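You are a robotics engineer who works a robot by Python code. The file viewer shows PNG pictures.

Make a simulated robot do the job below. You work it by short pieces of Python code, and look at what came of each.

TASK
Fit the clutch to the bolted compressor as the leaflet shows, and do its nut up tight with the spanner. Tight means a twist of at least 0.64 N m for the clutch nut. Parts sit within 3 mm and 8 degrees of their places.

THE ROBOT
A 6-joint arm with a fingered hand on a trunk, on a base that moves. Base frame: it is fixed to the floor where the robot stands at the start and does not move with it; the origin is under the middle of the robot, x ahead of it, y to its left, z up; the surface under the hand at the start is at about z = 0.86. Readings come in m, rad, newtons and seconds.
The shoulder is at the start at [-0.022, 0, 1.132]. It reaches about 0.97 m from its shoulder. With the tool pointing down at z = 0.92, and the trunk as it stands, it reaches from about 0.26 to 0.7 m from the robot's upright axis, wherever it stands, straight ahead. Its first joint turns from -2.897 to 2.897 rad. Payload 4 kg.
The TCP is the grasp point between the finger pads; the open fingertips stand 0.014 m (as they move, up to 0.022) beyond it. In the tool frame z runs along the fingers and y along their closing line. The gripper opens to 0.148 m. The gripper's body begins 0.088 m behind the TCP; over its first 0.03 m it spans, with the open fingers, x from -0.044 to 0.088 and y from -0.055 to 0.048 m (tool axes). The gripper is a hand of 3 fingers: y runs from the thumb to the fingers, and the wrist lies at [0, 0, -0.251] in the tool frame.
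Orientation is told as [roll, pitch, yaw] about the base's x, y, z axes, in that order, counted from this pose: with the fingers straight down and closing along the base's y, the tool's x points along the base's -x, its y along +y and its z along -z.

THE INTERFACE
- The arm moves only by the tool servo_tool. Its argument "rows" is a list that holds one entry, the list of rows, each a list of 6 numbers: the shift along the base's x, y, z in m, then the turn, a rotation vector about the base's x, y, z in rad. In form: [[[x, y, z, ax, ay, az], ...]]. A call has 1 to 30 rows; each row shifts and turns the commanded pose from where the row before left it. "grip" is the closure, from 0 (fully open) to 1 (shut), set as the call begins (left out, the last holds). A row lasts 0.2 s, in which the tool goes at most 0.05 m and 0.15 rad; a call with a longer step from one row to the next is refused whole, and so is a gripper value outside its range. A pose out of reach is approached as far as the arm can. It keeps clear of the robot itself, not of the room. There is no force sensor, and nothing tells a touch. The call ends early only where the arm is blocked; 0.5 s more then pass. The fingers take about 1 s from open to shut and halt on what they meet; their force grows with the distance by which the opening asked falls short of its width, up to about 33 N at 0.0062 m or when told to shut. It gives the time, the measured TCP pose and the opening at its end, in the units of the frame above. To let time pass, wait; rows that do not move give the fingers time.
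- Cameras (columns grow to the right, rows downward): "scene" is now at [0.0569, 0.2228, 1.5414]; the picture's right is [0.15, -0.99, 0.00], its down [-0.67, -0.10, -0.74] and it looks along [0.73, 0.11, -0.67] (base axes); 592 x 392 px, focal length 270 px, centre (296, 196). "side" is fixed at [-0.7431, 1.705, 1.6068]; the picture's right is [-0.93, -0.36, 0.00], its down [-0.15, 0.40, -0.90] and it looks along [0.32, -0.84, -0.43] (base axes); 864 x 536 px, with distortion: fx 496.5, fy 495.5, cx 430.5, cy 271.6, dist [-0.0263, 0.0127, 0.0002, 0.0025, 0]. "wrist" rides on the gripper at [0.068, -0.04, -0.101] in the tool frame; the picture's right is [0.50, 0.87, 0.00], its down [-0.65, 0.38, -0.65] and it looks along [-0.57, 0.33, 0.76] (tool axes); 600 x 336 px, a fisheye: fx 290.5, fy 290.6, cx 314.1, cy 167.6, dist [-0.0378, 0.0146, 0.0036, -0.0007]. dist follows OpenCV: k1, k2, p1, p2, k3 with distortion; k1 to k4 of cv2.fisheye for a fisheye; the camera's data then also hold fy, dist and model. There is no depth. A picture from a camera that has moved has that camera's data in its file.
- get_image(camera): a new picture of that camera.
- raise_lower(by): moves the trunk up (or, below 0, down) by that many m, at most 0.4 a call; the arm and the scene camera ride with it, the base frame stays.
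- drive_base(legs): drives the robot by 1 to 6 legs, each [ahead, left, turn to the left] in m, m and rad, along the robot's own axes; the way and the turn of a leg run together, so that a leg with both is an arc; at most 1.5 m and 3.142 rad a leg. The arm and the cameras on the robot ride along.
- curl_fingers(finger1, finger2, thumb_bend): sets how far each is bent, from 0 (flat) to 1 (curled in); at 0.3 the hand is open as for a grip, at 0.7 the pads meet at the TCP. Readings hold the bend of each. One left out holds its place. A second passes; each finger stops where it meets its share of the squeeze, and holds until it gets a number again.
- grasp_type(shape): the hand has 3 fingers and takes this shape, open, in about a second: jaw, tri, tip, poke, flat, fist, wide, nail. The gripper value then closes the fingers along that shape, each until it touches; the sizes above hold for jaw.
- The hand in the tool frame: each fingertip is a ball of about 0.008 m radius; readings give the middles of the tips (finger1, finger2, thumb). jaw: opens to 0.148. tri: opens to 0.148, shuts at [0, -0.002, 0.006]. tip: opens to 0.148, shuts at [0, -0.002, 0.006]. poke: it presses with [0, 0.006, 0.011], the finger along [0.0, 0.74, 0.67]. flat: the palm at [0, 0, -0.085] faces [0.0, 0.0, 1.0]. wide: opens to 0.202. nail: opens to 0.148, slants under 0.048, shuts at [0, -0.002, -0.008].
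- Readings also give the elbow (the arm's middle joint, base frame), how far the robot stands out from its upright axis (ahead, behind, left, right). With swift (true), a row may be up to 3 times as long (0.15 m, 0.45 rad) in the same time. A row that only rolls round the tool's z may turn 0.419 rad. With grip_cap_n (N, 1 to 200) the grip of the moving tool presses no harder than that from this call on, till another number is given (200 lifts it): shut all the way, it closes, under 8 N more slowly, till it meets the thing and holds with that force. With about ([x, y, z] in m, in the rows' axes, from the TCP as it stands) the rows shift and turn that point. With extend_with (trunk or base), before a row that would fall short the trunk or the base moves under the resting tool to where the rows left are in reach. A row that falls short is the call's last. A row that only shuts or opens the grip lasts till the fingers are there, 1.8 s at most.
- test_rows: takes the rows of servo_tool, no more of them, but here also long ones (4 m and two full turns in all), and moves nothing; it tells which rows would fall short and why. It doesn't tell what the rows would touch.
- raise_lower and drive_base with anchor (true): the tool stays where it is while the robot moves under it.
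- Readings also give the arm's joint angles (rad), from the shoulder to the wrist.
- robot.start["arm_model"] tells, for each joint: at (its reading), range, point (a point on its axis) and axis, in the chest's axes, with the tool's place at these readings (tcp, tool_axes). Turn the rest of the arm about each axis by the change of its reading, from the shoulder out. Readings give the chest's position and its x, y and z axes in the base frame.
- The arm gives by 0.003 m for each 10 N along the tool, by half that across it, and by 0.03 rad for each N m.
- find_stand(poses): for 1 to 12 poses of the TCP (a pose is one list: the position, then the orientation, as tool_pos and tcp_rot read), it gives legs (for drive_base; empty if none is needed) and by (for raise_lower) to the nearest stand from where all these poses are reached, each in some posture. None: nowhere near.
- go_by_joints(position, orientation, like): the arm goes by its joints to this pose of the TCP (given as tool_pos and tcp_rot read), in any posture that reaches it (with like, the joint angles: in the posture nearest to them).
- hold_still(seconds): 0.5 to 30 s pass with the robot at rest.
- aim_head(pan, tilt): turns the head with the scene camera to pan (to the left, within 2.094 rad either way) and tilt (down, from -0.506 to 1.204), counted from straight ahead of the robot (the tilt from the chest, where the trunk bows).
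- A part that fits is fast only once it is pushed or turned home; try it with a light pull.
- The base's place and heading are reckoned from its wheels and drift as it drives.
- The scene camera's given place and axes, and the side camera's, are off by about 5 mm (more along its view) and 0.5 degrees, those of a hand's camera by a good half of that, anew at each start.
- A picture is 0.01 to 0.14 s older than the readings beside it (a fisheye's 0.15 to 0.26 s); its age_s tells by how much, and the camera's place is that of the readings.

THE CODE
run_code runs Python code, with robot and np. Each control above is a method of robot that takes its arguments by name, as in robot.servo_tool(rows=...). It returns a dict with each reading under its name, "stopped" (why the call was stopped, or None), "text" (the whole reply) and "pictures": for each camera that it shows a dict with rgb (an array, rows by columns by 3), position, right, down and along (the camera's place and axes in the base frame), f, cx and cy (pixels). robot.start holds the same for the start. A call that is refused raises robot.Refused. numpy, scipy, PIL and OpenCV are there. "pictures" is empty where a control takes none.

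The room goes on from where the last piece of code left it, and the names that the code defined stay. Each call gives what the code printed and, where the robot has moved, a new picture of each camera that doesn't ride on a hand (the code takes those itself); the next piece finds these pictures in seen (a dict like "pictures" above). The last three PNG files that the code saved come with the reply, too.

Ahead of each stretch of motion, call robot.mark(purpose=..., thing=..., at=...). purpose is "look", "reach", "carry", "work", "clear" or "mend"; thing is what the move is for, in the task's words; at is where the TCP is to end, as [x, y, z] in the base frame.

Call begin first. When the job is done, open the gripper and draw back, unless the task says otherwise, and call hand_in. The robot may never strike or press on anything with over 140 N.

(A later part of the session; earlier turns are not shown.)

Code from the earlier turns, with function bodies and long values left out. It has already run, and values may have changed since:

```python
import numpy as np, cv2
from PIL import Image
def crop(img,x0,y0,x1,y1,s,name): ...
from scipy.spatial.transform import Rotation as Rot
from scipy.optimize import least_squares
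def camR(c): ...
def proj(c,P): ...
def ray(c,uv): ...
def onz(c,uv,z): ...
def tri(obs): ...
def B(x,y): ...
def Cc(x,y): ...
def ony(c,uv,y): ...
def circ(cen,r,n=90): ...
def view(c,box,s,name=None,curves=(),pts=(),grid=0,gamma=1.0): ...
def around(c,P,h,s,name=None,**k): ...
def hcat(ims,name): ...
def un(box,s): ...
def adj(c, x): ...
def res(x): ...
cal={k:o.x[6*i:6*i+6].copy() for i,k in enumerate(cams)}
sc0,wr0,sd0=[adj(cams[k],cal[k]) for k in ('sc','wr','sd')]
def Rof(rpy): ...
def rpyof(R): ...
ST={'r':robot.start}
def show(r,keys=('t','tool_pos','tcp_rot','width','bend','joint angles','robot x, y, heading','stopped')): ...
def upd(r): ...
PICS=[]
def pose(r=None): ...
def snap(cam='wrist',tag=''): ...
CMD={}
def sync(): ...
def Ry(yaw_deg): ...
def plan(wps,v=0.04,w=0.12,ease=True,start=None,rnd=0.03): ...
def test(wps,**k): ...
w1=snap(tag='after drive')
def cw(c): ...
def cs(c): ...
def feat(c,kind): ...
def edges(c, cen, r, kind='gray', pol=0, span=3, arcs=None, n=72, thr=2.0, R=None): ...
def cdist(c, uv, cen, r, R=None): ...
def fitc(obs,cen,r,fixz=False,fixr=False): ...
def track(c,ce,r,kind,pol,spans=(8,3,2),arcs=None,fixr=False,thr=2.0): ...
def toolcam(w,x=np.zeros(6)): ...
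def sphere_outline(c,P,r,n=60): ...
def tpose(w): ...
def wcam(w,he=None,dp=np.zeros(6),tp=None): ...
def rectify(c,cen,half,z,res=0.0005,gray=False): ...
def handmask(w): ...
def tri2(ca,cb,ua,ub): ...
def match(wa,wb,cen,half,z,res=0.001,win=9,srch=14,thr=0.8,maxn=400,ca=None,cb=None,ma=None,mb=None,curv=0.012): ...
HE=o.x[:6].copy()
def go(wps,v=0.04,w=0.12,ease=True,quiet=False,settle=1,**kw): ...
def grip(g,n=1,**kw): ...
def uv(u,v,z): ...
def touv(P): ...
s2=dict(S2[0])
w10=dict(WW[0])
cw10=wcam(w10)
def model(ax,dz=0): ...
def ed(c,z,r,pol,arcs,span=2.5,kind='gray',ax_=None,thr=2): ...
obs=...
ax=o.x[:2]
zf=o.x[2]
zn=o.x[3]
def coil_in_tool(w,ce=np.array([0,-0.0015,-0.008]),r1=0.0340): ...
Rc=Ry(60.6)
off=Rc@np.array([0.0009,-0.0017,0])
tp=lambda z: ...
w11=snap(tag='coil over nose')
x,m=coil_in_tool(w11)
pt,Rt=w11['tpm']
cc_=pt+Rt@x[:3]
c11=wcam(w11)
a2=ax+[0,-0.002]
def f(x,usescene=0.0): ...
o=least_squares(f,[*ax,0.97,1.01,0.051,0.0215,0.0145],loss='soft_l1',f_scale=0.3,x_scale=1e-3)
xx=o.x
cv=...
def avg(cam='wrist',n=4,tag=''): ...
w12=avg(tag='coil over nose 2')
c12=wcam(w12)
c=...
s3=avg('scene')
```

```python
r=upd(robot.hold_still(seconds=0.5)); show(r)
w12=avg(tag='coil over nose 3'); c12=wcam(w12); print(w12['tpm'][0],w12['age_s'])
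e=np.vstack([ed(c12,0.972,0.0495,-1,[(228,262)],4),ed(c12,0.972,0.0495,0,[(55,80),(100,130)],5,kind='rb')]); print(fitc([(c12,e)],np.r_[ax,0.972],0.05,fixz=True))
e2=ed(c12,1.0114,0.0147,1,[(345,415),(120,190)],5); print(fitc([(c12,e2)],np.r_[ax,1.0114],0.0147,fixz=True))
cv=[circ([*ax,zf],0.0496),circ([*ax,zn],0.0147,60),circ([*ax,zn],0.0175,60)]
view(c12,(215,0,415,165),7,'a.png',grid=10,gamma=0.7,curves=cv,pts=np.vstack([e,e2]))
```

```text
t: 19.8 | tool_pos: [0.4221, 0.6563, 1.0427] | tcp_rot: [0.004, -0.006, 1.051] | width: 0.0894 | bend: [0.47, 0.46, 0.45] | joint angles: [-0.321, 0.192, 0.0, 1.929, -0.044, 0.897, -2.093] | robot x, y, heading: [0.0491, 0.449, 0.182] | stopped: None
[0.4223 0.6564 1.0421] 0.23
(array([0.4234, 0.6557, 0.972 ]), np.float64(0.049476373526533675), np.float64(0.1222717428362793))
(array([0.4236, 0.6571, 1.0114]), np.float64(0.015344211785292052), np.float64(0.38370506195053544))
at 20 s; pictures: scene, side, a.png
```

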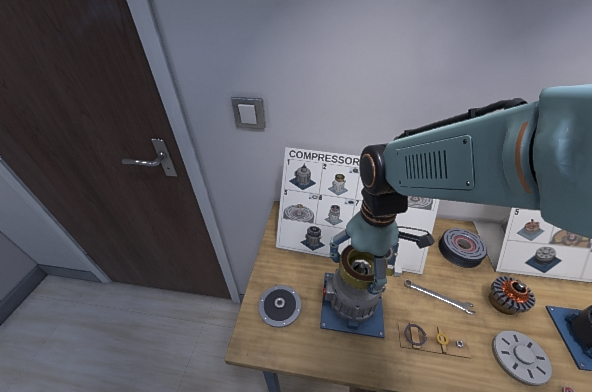

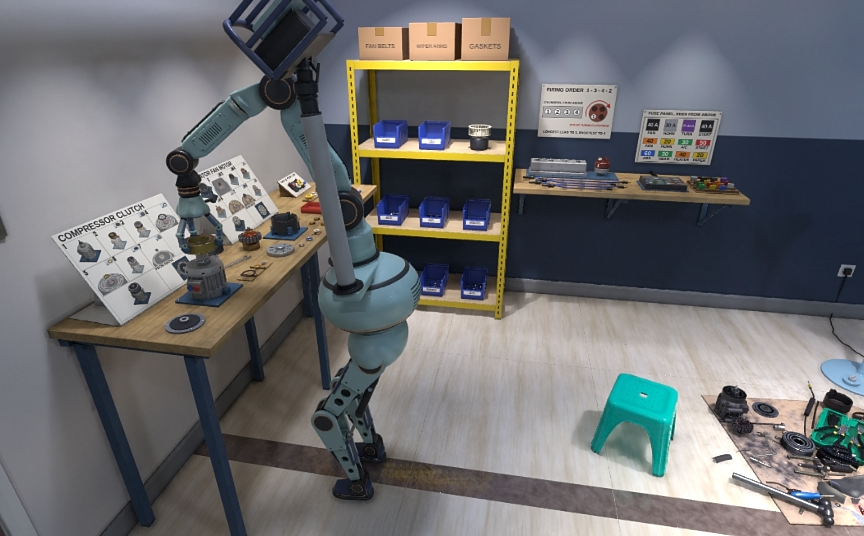

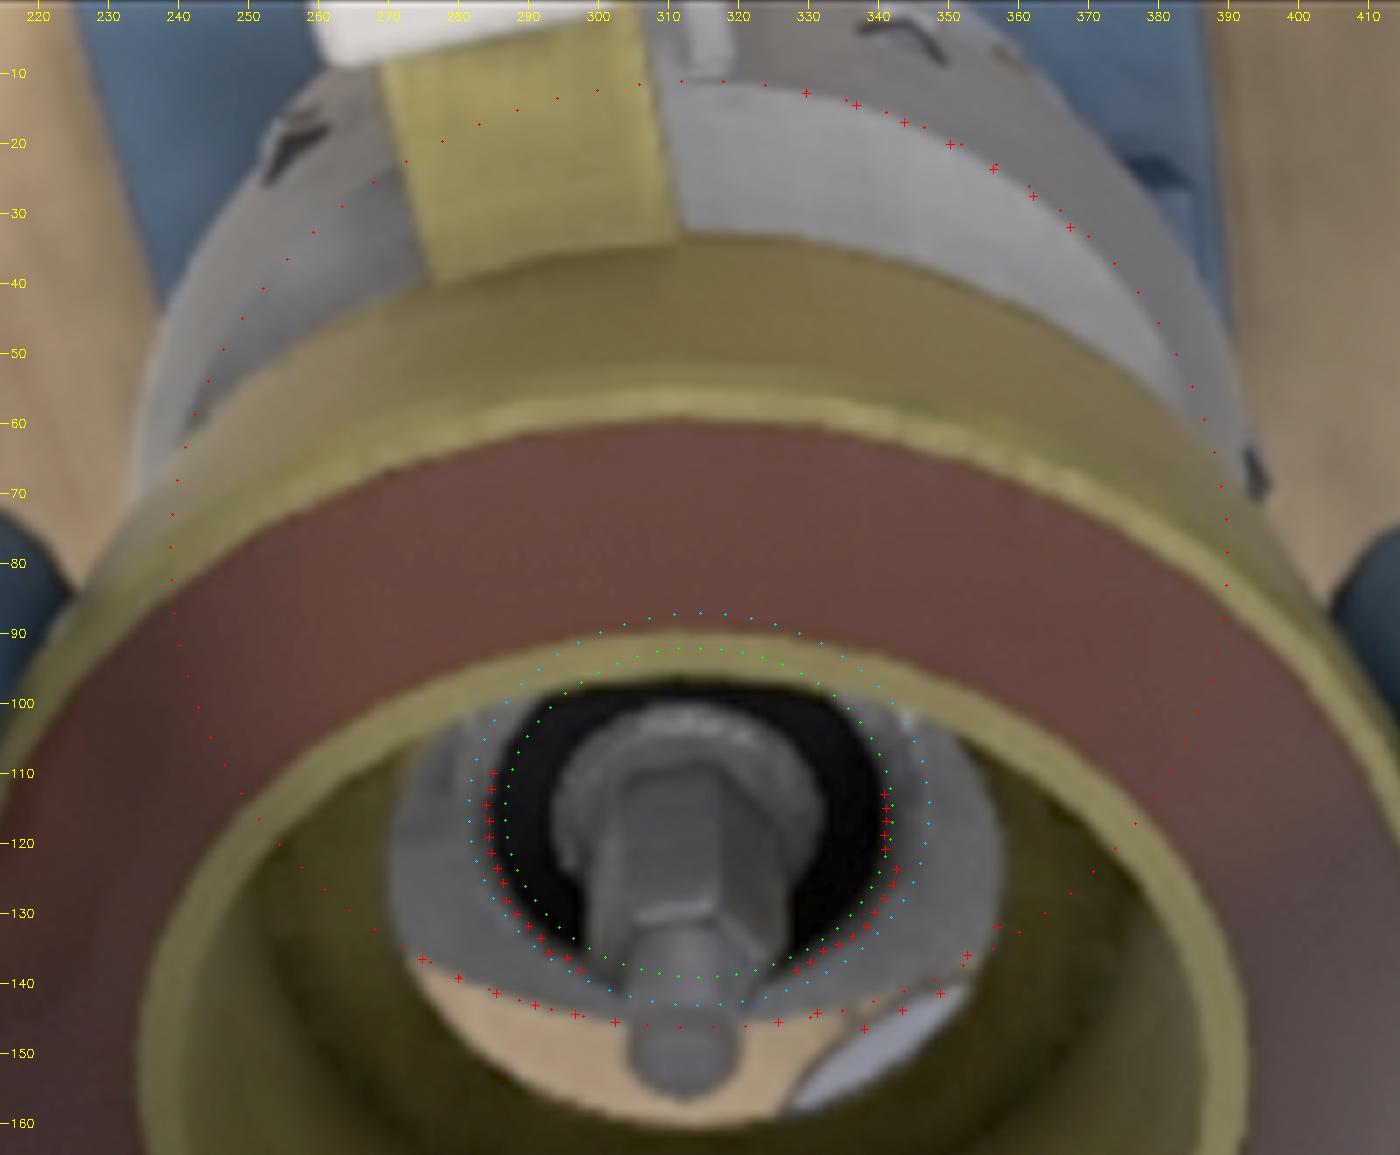

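```python
_go=go
def go(wps,settle=3,**k): return _go(wps,settle=settle,**k)
def rel(dp=(0,0,0),dr=(0,0,0)):
    return (CMD['p']+np.array(dp,float),Rot.from_rotvec(dr).as_matrix()@CMD['R'])
r=go([rel((0.0002,0.001,-0.0335),(-0.003,0.004,0.005))],v=0.015)
w13=avg(tag='coil at collar'); c=wcam(w13); pt,Rt=w13['tpm']; print(pt,rpyof(Rt))
x,m=coil_in_tool(w13); print(x,m); cc_=pt+Rt@x[:3]; print('coil top',cc_)
ax=np.array([0.4233,0.6557])
cv=[circ([*ax,zf],0.0496),circ([*ax,zn],0.0147,60),circ([*ax,zn],0.0175,60),circ(cc_-[0,0,0.026],0.0218)]
view(c,(200,0,430,230),5,'a.png',curves=cv,grid=10,gamma=0.7)
```

```text
t: 21.2 | tool_pos: [0.4234, 0.6581, 1.0084] | tcp_rot: [0.003, 0.008, 1.064] | width: 0.0894 | bend: [0.47, 0.46, 0.45] | joint angles: [-0.325, 0.253, 0.0, 1.953, -0.054, 0.826, -2.089] | robot x, y, heading: [0.0491, 0.4489, 0.182] | stopped: None
   err mm [ 1.4 -0.2 -0.1] rot mrad [-3.  3.  1.]
[0.4227 0.6574 1.0077] [0.0036 0.0079 1.064 ]
[ 0.0009 -0.0015 -0.0084 -0.0039  0.0021  0.0456] 0.2152354200770497
coil top [0.4236 0.6559 1.0162]
at 21 s; pictures: scene, side, a.png
```

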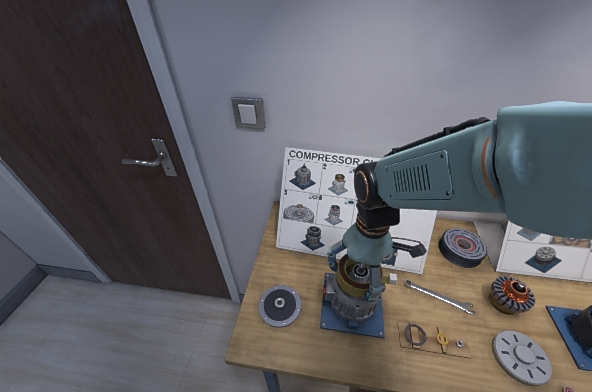

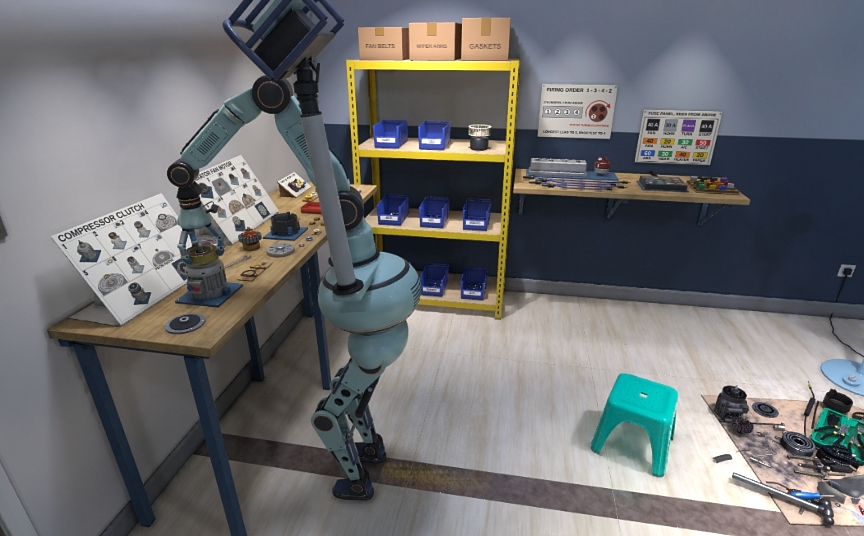

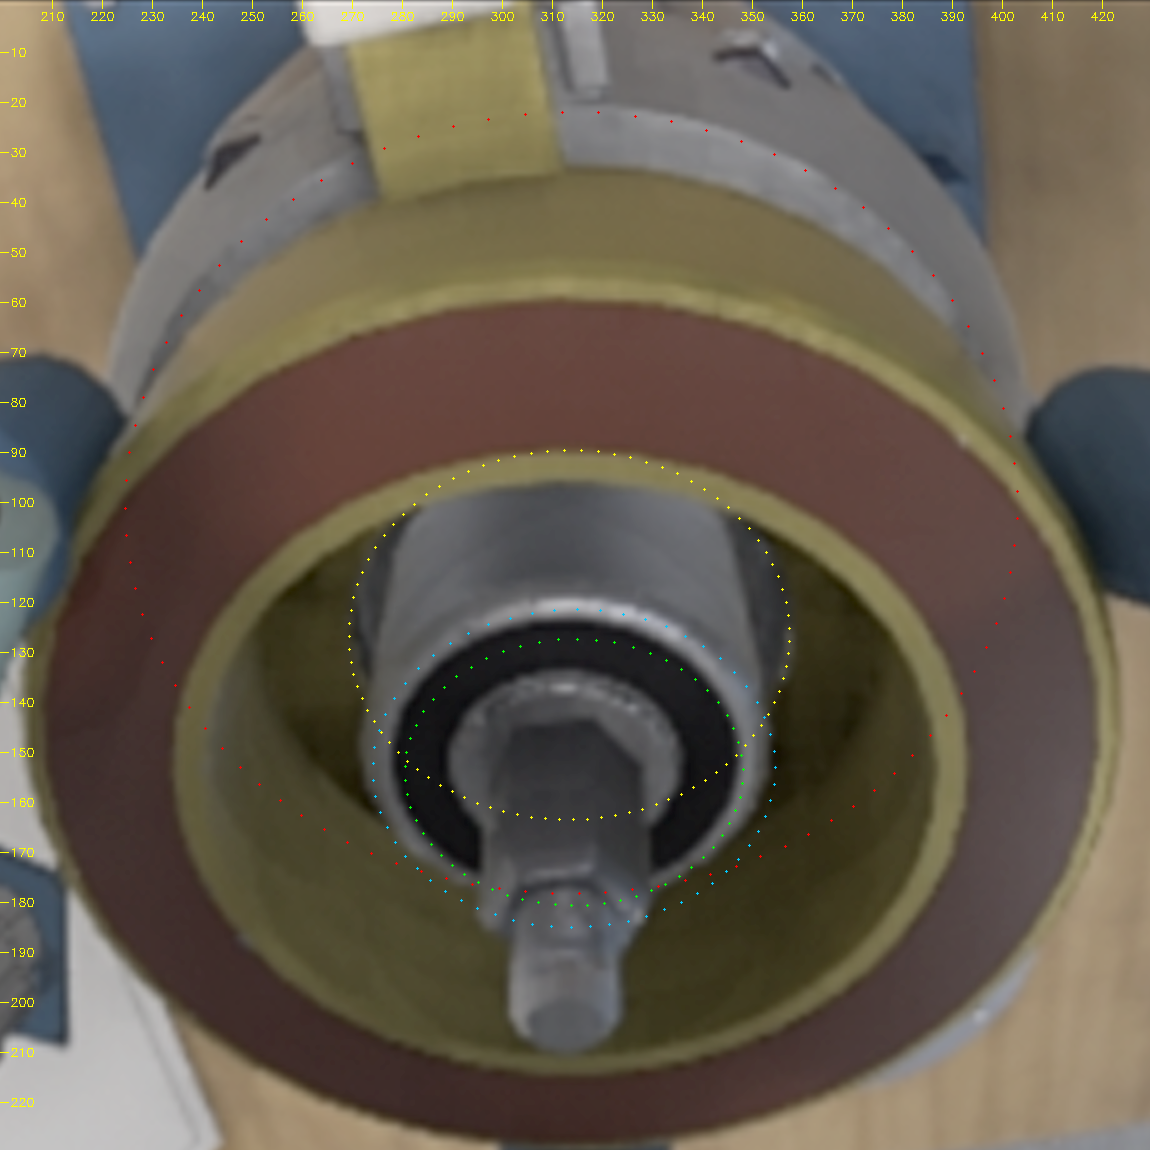

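```python
robot.mark(purpose='work',thing='clutch coil',at=[0.4227,0.657,0.992])
r=go([rel((0,-0.0004,-0.019),(0,-0.002,-0.001))],v=0.005,ease=False)
w14=avg(tag='coil pressed'); c=wcam(w14); pt,Rt=w14['tpm']; print(pt,rpyof(Rt),CMD['p'])
x,m=coil_in_tool(w14); print(x,m); cc_=pt+Rt@x[:3]; print('coil top',cc_)
e,a,b,m=track(c,np.r_[ax,1.0105],0.0149,'gray',1,spans=(4,2),arcs=[(130,410)]); print('seal',a,b,m)
cv=[circ([*ax,zf],0.0496),circ([*ax,zn],0.0147,60),circ([*ax,zn],0.0175,60),circ(cc_-[0,0,0.026],0.0218)]
view(c,(180,0,450,250),4.5,'a.png',curves=cv,grid=10,gamma=0.7)
s=avg('side'); view(adj(s,cal['sd']),(170,215,245,300),11,'b.png',gamma=0.8)
```

```text
t: 22.7 | tool_pos: [0.423, 0.656, 0.9926] | tcp_rot: [-0.001, 0.002, 1.064] | width: 0.089 | bend: [0.47, 0.46, 0.45] | joint angles: [-0.323, 0.274, 0.0, 1.972, -0.061, 0.778, -2.086] | robot x, y, heading: [0.0491, 0.4489, 0.182] | stopped: None
   err mm [ 1.  -1.9  3.1] rot mrad [ 1. -2.  2.]
[0.423  0.6564 0.9929] [-0.0025  0.0017  1.0651] [0.422  0.6579 0.9895]
[ 0.0011 -0.0016 -0.0088 -0.0062  0.002   0.0455] 0.22806837486651033
coil top [0.4239 0.6547 1.0017]
seal [0.4241 0.6543 1.0105] 0.015134776517568192 0.15731837529439685
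at 23 s; pictures: scene, side, a.png, b.png
```

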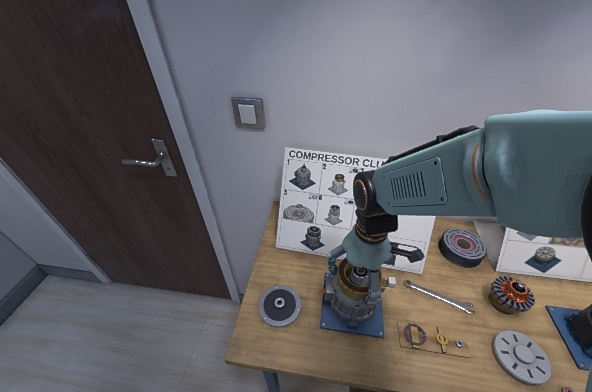

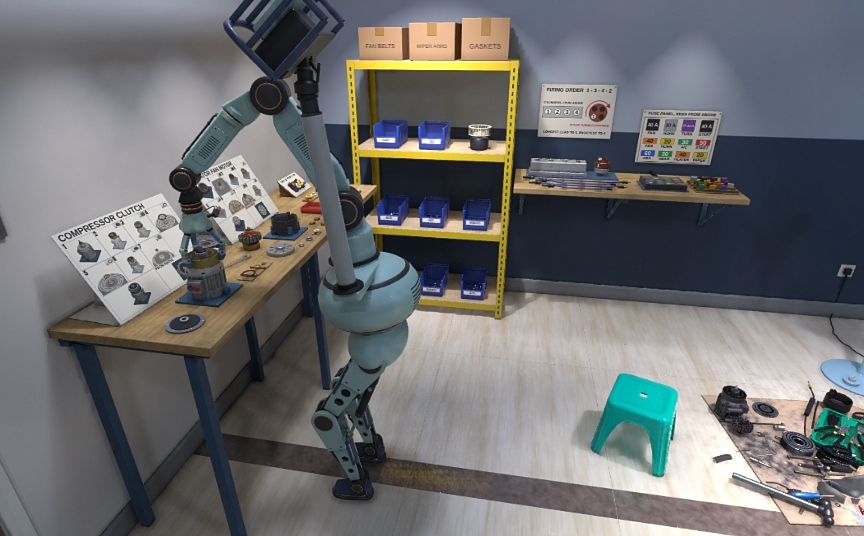

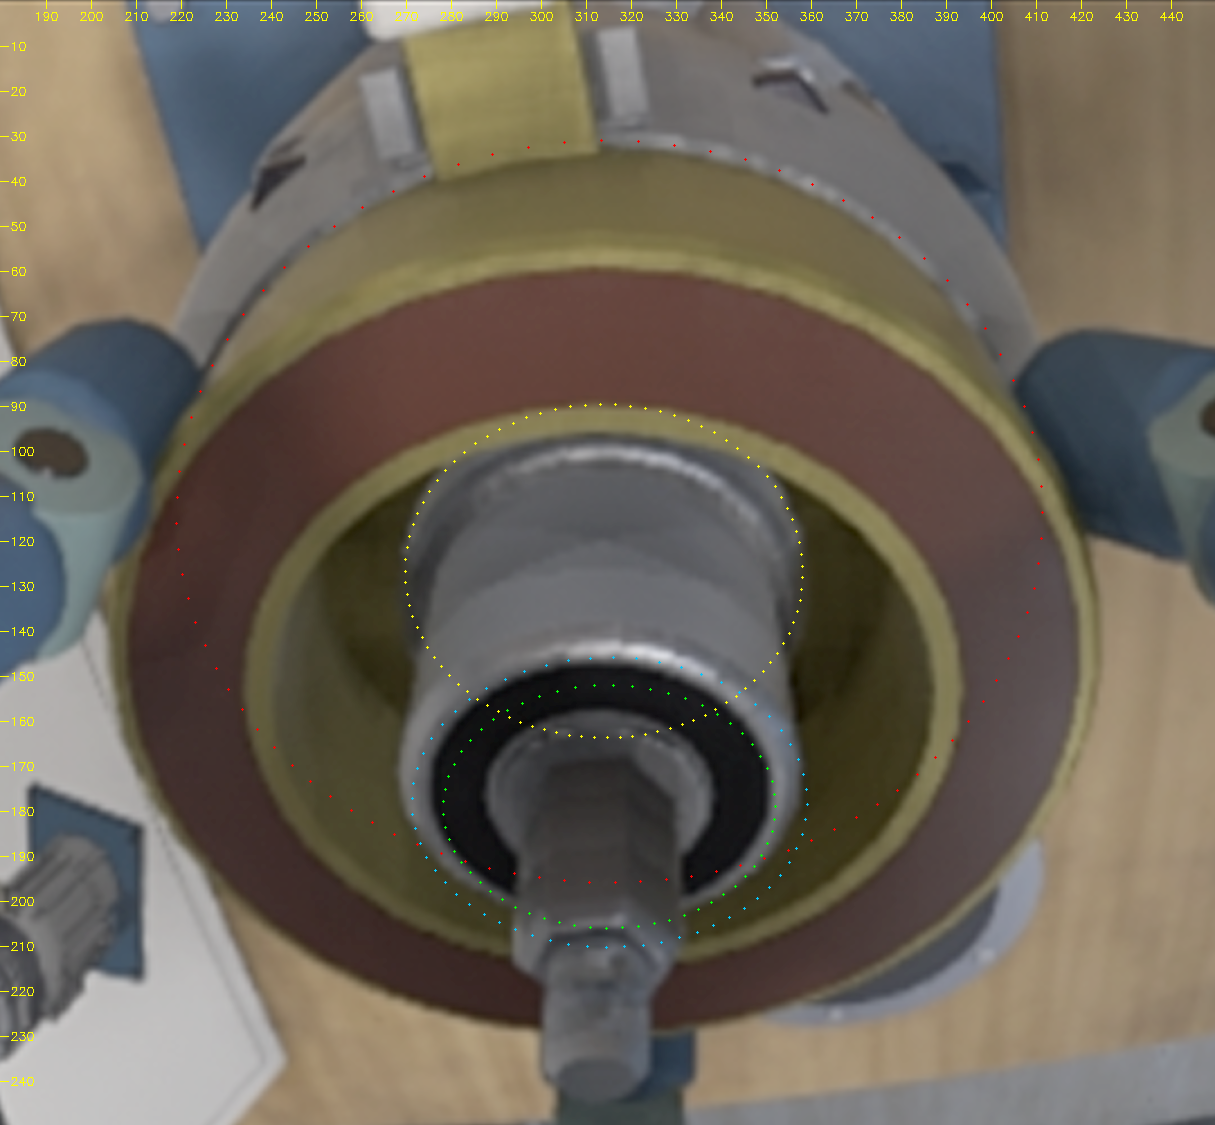

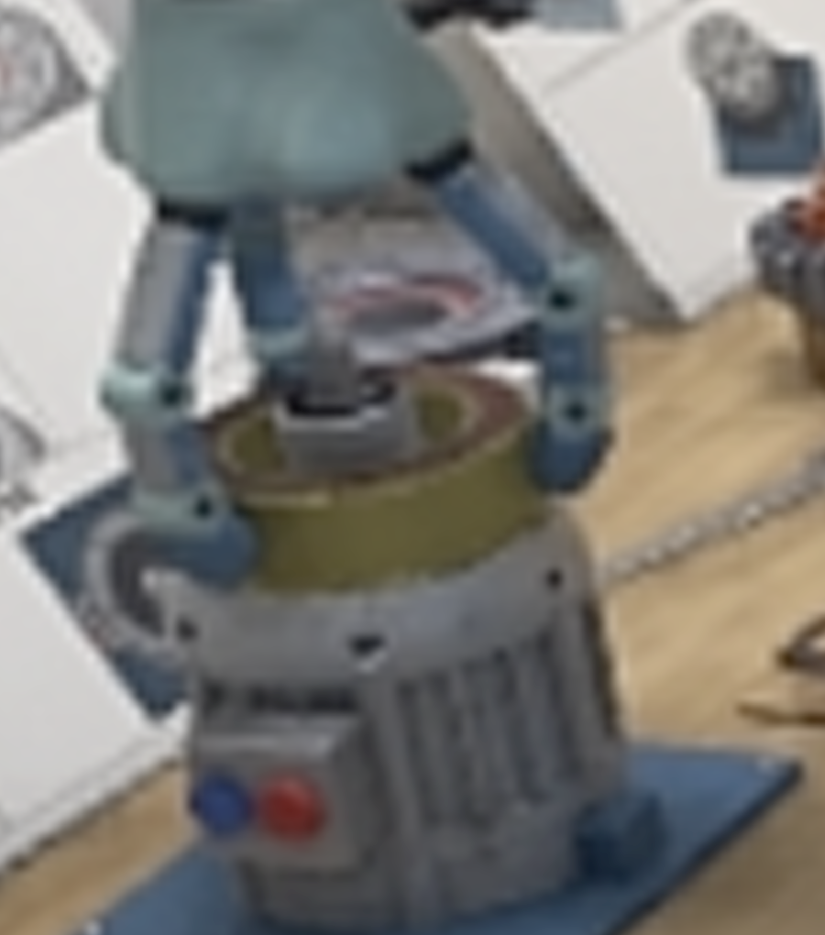

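```python
def seal_rel(w,z0):
    tc=toolcam(w,HE); e,a,b,m=track(tc,np.array([0.001,-0.0016,z0]),0.0149,'gray',1,spans=(5,2),arcs=[(210,450)])
    def f(x): return cdist(tc,e,x,0.015)
    return least_squares(f,a,loss='soft_l1',f_scale=0.3,x_scale=1e-3).x
print('before',seal_rel(w14,-0.018),coil_in_tool(w14)[0][:3])
r=go([rel((0.0003,-0.0008,-0.004))],v=0.003,ease=False)
w15=avg(tag='coil pressed more'); print(w15['tpm'][0] if 'tpm' in w15 else tpose(w15)[0],seal_rel(w15,-0.018),coil_in_tool(w15)[0][:3])
r=go([rel((0,0,0.0085))],v=0.005,ease=False)
w16=avg(tag='coil pull'); print(tpose(w16)[0],CMD['p'],seal_rel(w16,-0.018),coil_in_tool(w16)[0][:3])
hcat([view(toolcam(w,HE),(230,0,400,250),3,gamma=0.7) for w in (w14,w15,w16)],'a.png')
```

```text
before [ 0.0019 -0.0023 -0.0183] [ 0.0011 -0.0016 -0.0088]
t: 23.9 | tool_pos: [0.4233, 0.6557, 0.9923] | tcp_rot: [-0.001, 0.0, 1.064] | width: 0.089 | bend: [0.47, 0.46, 0.45] | joint angles: [-0.321, 0.276, 0.0, 1.97, -0.059, 0.777, -2.089] | robot x, y, heading: [0.0491, 0.449, 0.182] | stopped: None
   err mm [ 1.  -1.4  6.8] rot mrad [ 3. -3.  2.]
[0.4233 0.6561 0.9925] [ 0.0018 -0.002  -0.0187] [ 0.0011 -0.0013 -0.0094]
t: 25.5 | tool_pos: [0.4235, 0.6557, 0.993] | tcp_rot: [0.0, 0.002, 1.064] | width: 0.089 | bend: [0.47, 0.46, 0.45] | joint angles: [-0.321, 0.272, 0.0, 1.97, -0.058, 0.78, -2.089] | robot x, y, heading: [0.0491, 0.449, 0.182] | stopped: None
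   err mm [ 1.2 -1.4 -1. ] rot mrad [ 1. -1.  2.]
[0.4234 0.6559 0.9937] [0.4223 0.6571 0.994 ] [ 0.0018 -0.0017 -0.0178] [ 0.0009 -0.0013 -0.0085]
at 26 s; pictures: scene, side, a.png
```

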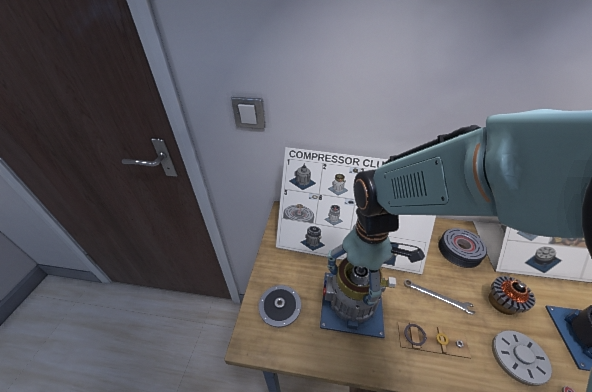

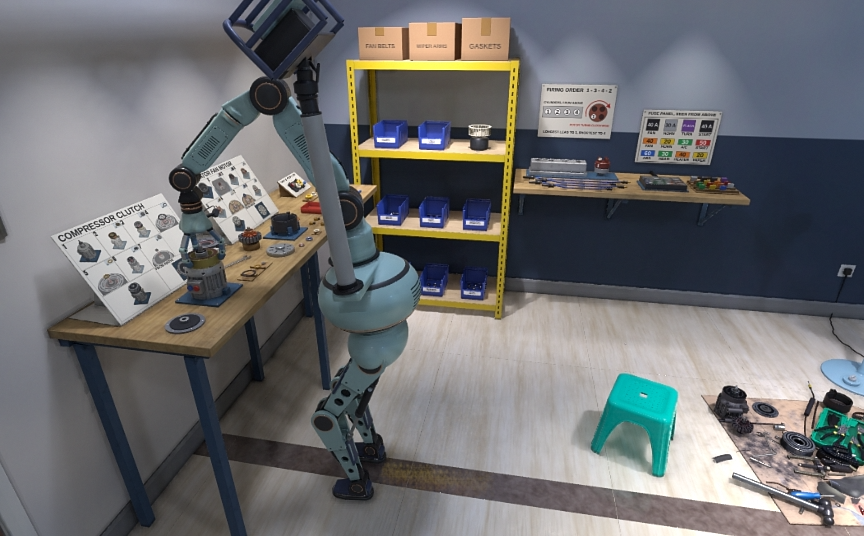

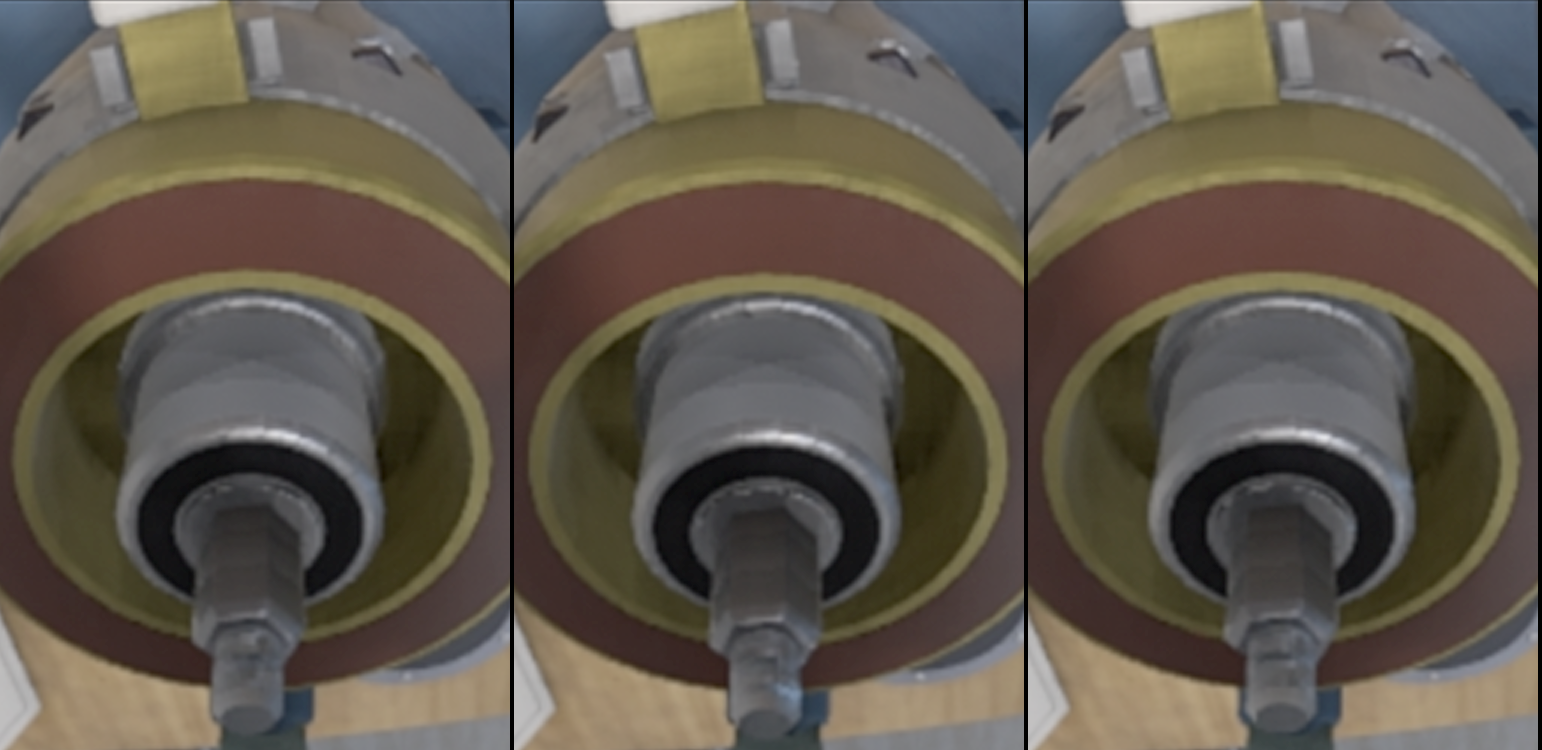

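```python
s4=avg('scene'); c=cs(s4)
pu=onz(c,(463.5,242.5),0.894); print(pu)
cv=[circ(pu,0.057),circ(pu-[0,0,0.034],0.057),circ(pu,0.018,40)]
hcat([around(c,pu,45,8,curves=cv,grid=10),around(sc0,[0.6872,0.3874,0.89],35,10,curves=[circ([0.6872,0.3874,0.8964],0.057),circ([0.6872,0.3874,0.8644],0.057)],grid=10)],'a.png')
im,fq,_=rectify(c,(0.62,0.42),0.25,0.86,0.0005); Image.fromarray(im).save('b.png')
im,fq,_=rectify(wcam(w1),(0.68,0.38),0.15,0.86,0.0005); Image.fromarray(im).save('c.png')
```

```text
[0.6931 0.3829 0.894 ]
at 26 s; pictures: a.png, b.png, c.png
```

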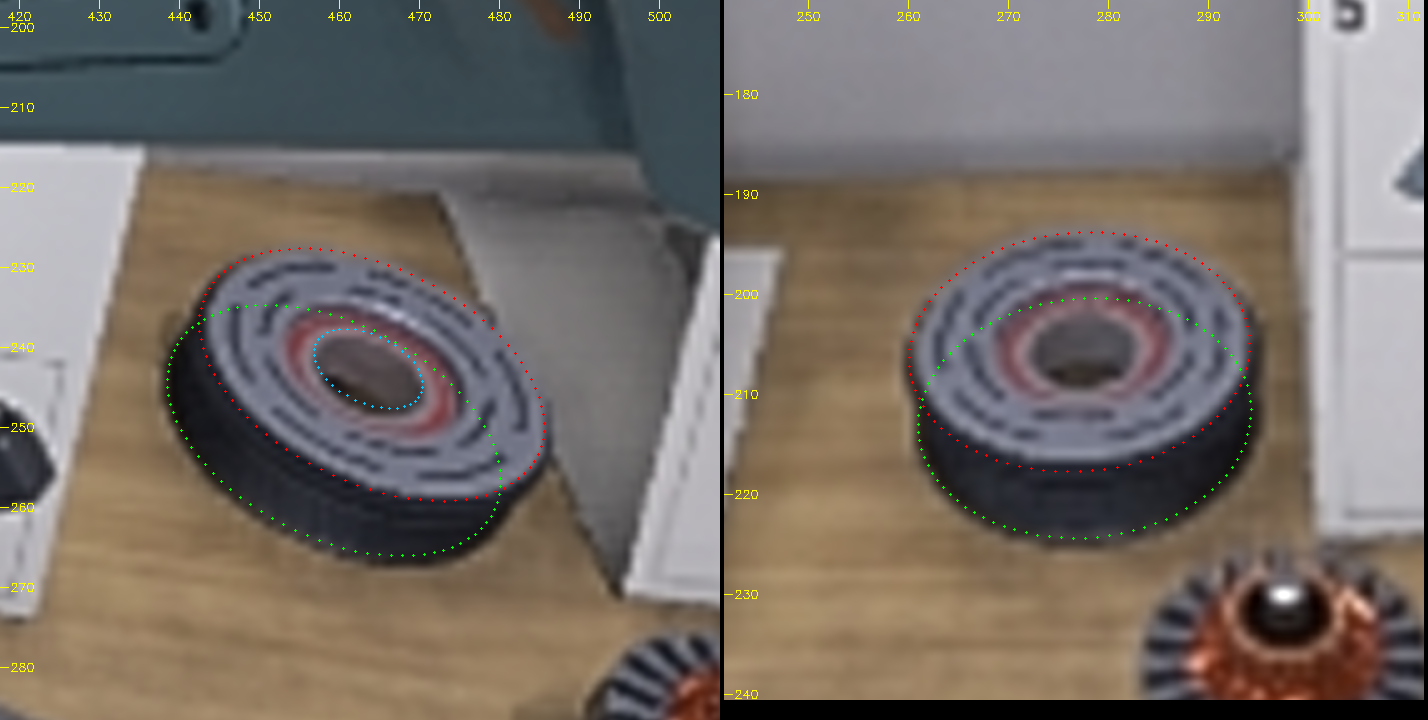

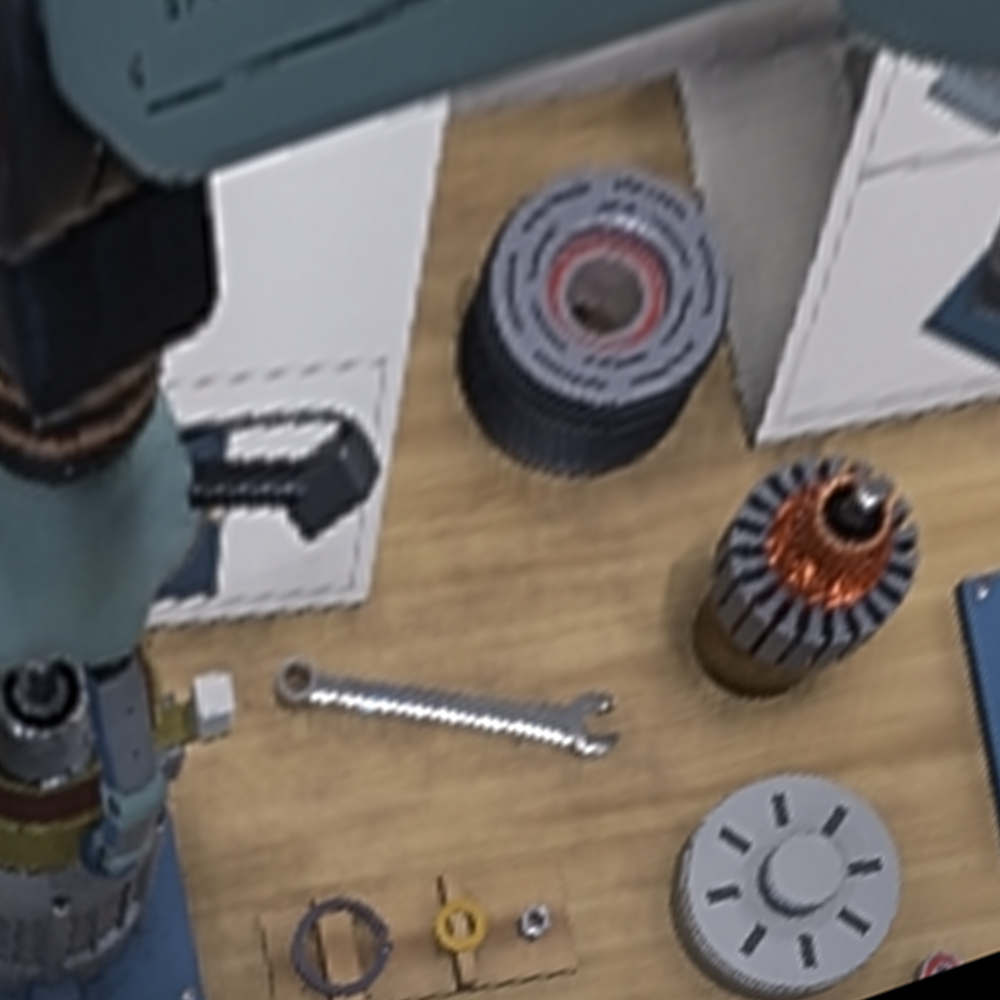

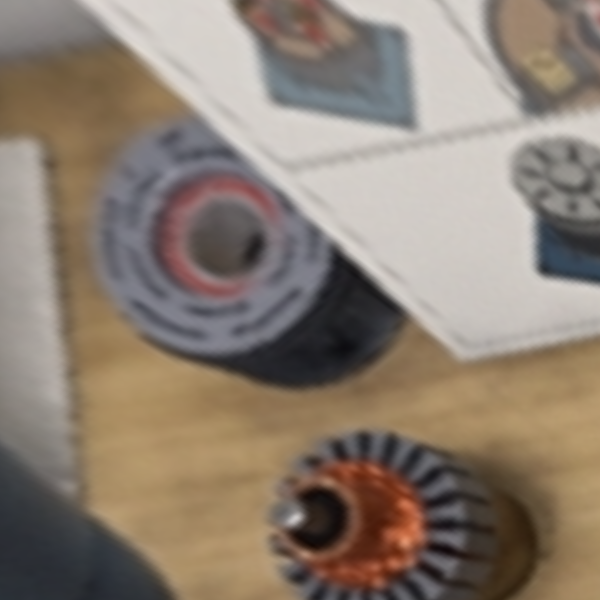

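```python
robot.mark(purpose='clear',thing='clutch coil',at=[0.4225,0.657,1.06])
r=upd(robot.servo_tool(rows=[[[0,0,-0.001,0,0,0],[0]*6]],grip=0.15)); CMD['p']=CMD['p']+[0,0,-0.001]; show(r)
robot.mark(purpose='reach',thing='pulley',at=[0.691,0.384,0.885])
wps=[(CMD['p']+[0,0,0.075],None),(uv(0.56,0.45,1.08),Ry(25)),(uv(0.64,0.29,1.04),Ry(-35)),(uv(0.715,0.262,0.985),Ry(-49))]
test(wps+[([0.691,0.384,0.883],None)])
r=go(wps,v=0.04,w=0.14,grip=0.0)
w17=avg(tag='pulley pre'); c=wcam(w17)
pu=np.array([0.691,0.384,0.896]); cv=[circ(pu,0.057),circ(pu-[0,0,0.036],0.06),circ(pu,0.018,40)]
view(c,(0,0,600,336),2.5,'a.png',curves=cv,grid=20)
```

```text
t: 26.4 | tool_pos: [0.4235, 0.6563, 0.9927] | tcp_rot: [0.0, 0.004, 1.064] | width: 0.1133 | bend: [0.38, 0.38, 0.39] | joint angles: [-0.321, 0.278, 0.0, 1.97, -0.059, 0.778, -2.089] | robot x, y, heading: [0.0491, 0.449, 0.182] | stopped: None
every row is in reach
fingertips at the last pose, as now bent (base frame): [[0.679, 0.454, 0.876], [0.76, 0.361, 0.877], [0.639, 0.337, 0.876]]
t: 30.9 | tool_pos: [0.6564, 0.392, 0.9849] | tcp_rot: [0.003, 0.001, -0.86] | width: 0.1481 | bend: [0.3, 0.3, 0.3] | joint angles: [0.279, 0.71, 0.0, 1.208, 0.042, 1.103, -0.822] | robot x, y, heading: [0.0491, 0.449, 0.182] | stopped: None
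   err mm [ 3.4  0.3 -0.1] rot mrad [ 3. -2. -5.]
at 31 s; pictures: scene, side, a.png
```

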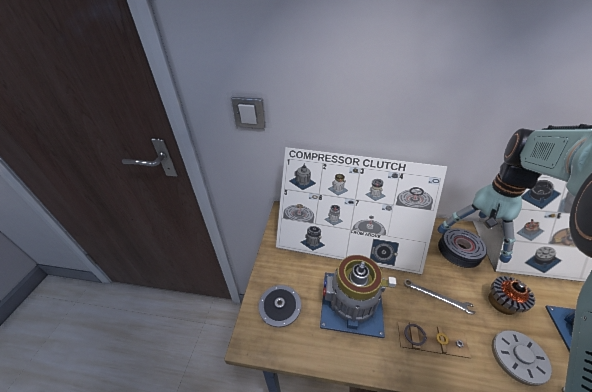

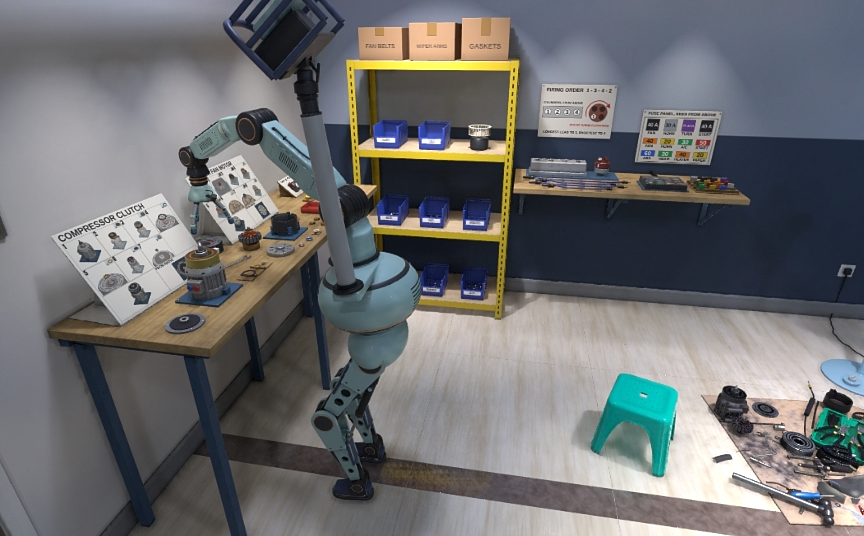

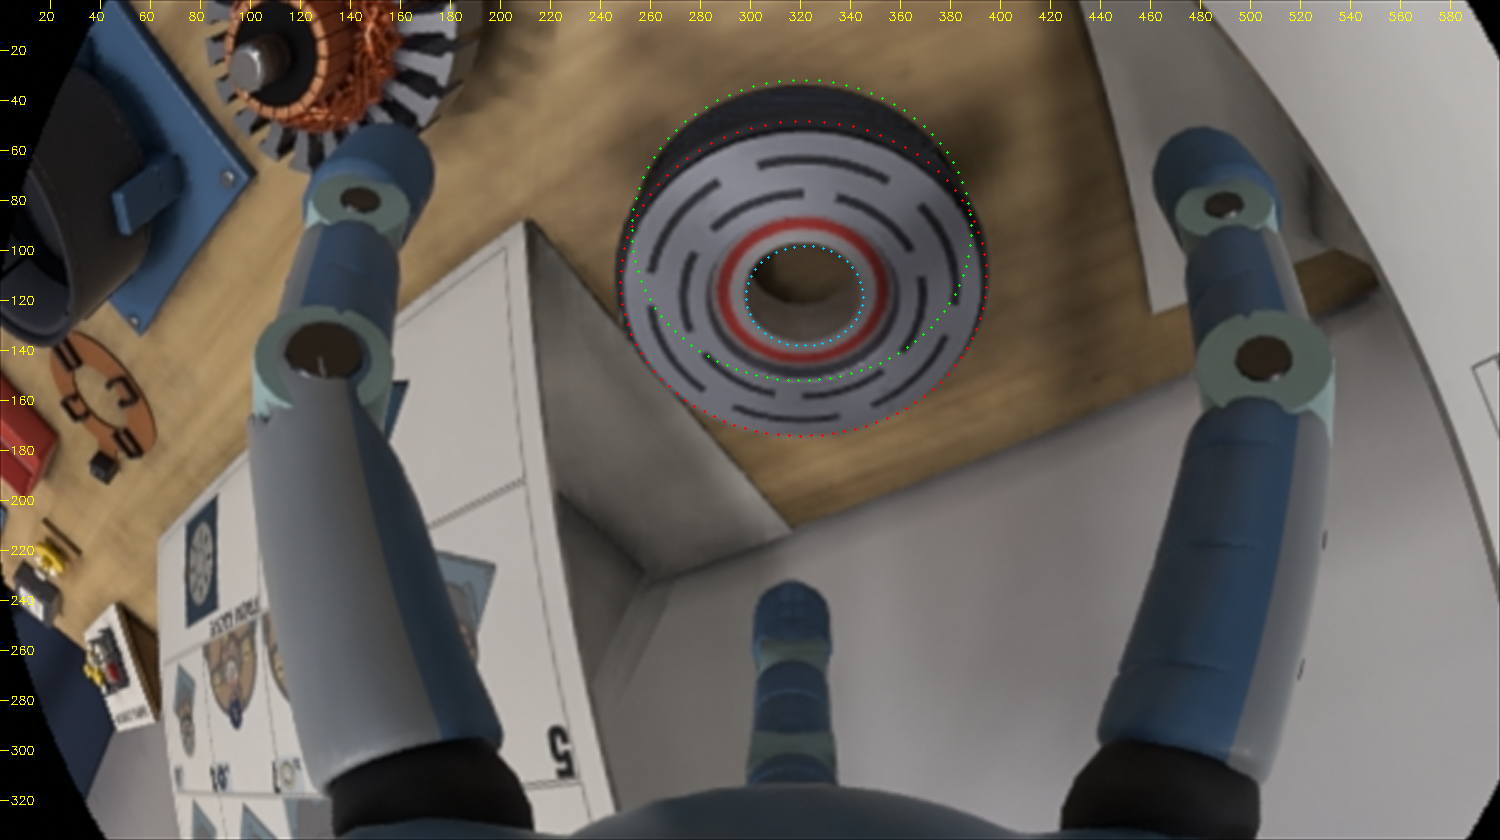

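```python
c17=wcam(w17); print(w17['tpm'][0])
e1,a,b,m=track(c17,pu,0.0555,'gray',-1,spans=(4,2),arcs=[(60,260)]); print('face',a,b,m)
e2,a2,b2,m=track(c17,pu-[0,0,0.003],0.0265,'rg',-1,spans=(4,2)); print('red outer',a2,b2,m)
e3,a3,b3,m=track(c17,a2,0.0175,'gray',1,spans=(3,2)); print('bore',a3,b3,m)
e4,a4,b4,m=track(c17,np.r_[a[:2],0.8595],0.0595,'r',1,spans=(4,2),arcs=[(95,225)]); print('bottom',a4,b4,m)
c=cs(s4); e5,a5,b5,m=track(c,a,b,'gray',-1,spans=(2,1.5),arcs=[(80,280)]); print('scene',a5,b5,m)
print(fitc([(c17,e1),(c,e5)],a,b))
print('leaflet2 corner',touv(onz(c17,(210,88),0.861)),touv(onz(c17,(316,210),0.861)),'pulley',touv(a),'l1',touv(onz(c17,(462,125),0.861)))
view(c17,(235,20,410,190),6,'a.png',pts=np.vstack([e1,e2,e3,e4]),grid=10,gamma=0.6)
```

```text
[0.6555 0.3911 0.9851]
face [0.6926 0.3831 0.896 ] 0.05570626810157775 0.11194086768389339
red outer [0.6913 0.3834 0.893 ] 0.026544649325558584 0.013912889921498132
bore [0.6912 0.3834 0.893 ] 0.018174619493909895 0.09780516909302447
bottom [0.6925 0.3831 0.8595] 0.0600436613022391 0.09275131976859241
scene [0.6916 0.3821 0.896 ] 0.0555544785264331 0.08993408253695911
(array([0.6928, 0.3829, 0.8958]), np.float64(0.05579620640793516), np.float64(0.14449613969335837))
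leaflet2 corner [0.6899 0.1695 0.861 ] [0.876  0.1708 0.861 ] pulley [0.7523 0.2461 0.896 ] l1 [0.843 0.36  0.861]
at 31 s; pictures: a.png
```

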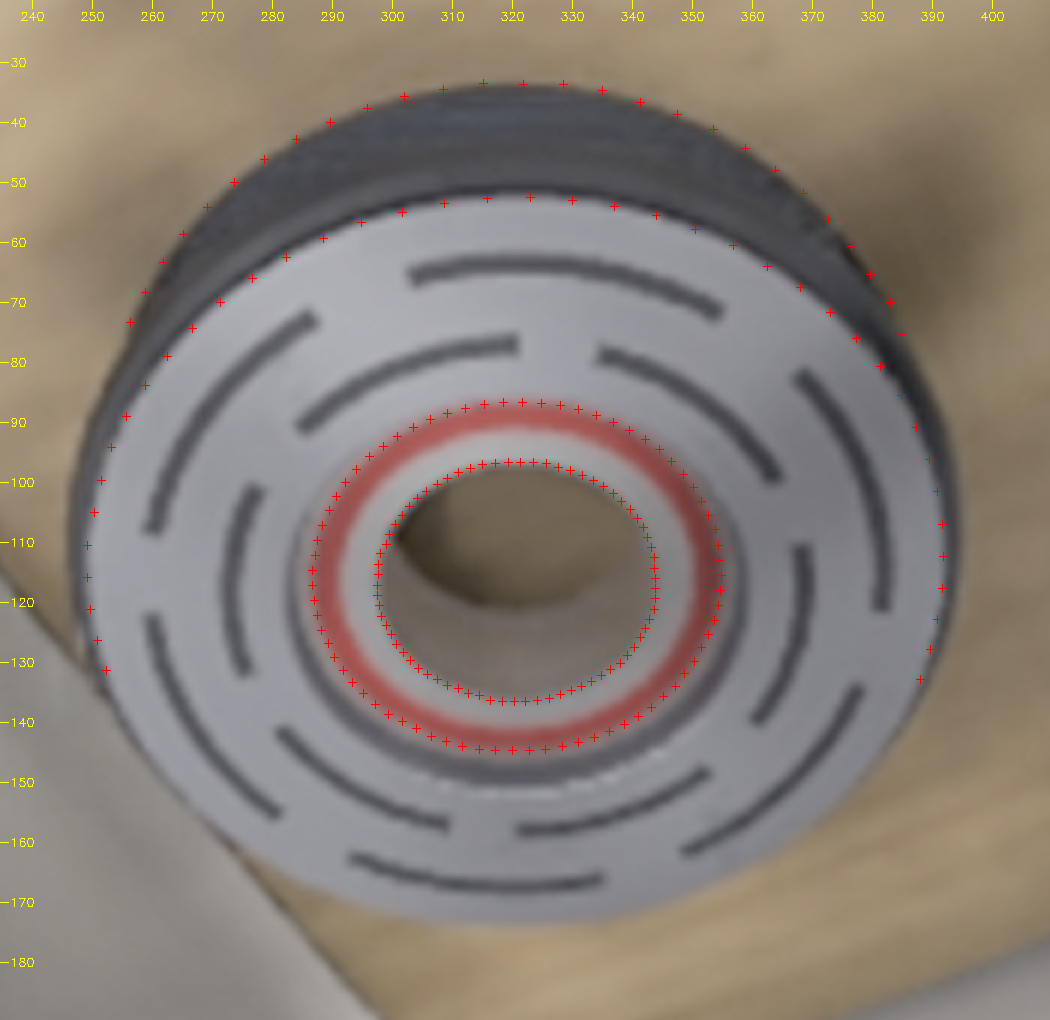

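```python
def resync(w):
    CMD['p'],CMD['R']=w['tpm'] if 'tpm' in w else tpose(w)
resync(w17)
Rp=Ry(-49); pu=np.array([0.6926,0.3831,0.896]); off=Rp@np.array([0.0005,-0.002,0])
tgt=np.r_[pu[:2]-off[:2],0.885]
r=go([(tgt+[0,0,0.045],Rp),(tgt,None)],v=0.025)
w18=avg(tag='pulley at'); c18=wcam(w18); print(w18['tpm'][0],rpyof(w18['tpm'][1]))
e2b,a2,b2,m=track(c18,np.r_[pu[:2],0.8905],0.0268,'rg',-1,spans=(6,2)); print('red outer',a2,b2,m)
print(fitc([(c17,e2),(c18,e2b)],a2,b2))
view(c18,(0,0,600,336),2.5,'a.png',pts=e2b,grid=20)
```

```text
t: 32.8 | tool_pos: [0.6939, 0.385, 0.8837] | tcp_rot: [0.0, -0.005, -0.853] | width: 0.1481 | bend: [0.3, 0.3, 0.3] | joint angles: [0.276, 0.956, 0.0, 1.023, 0.033, 1.038, -0.824] | robot x, y, heading: [0.0491, 0.449, 0.182] | stopped: None
   err mm [-0.5  1.  -1.3] rot mrad [-4. -3.  2.]
[0.6937 0.3846 0.8841] [-0.0001 -0.0051 -0.8524]
red outer [0.6934 0.3826 0.8905] 0.026976932309682997 0.09223202113417675
(array([0.6917, 0.3832, 0.8926]), np.float64(0.02643414662888395), np.float64(0.14622073068991703))
at 33 s; pictures: scene, side, a.png
```

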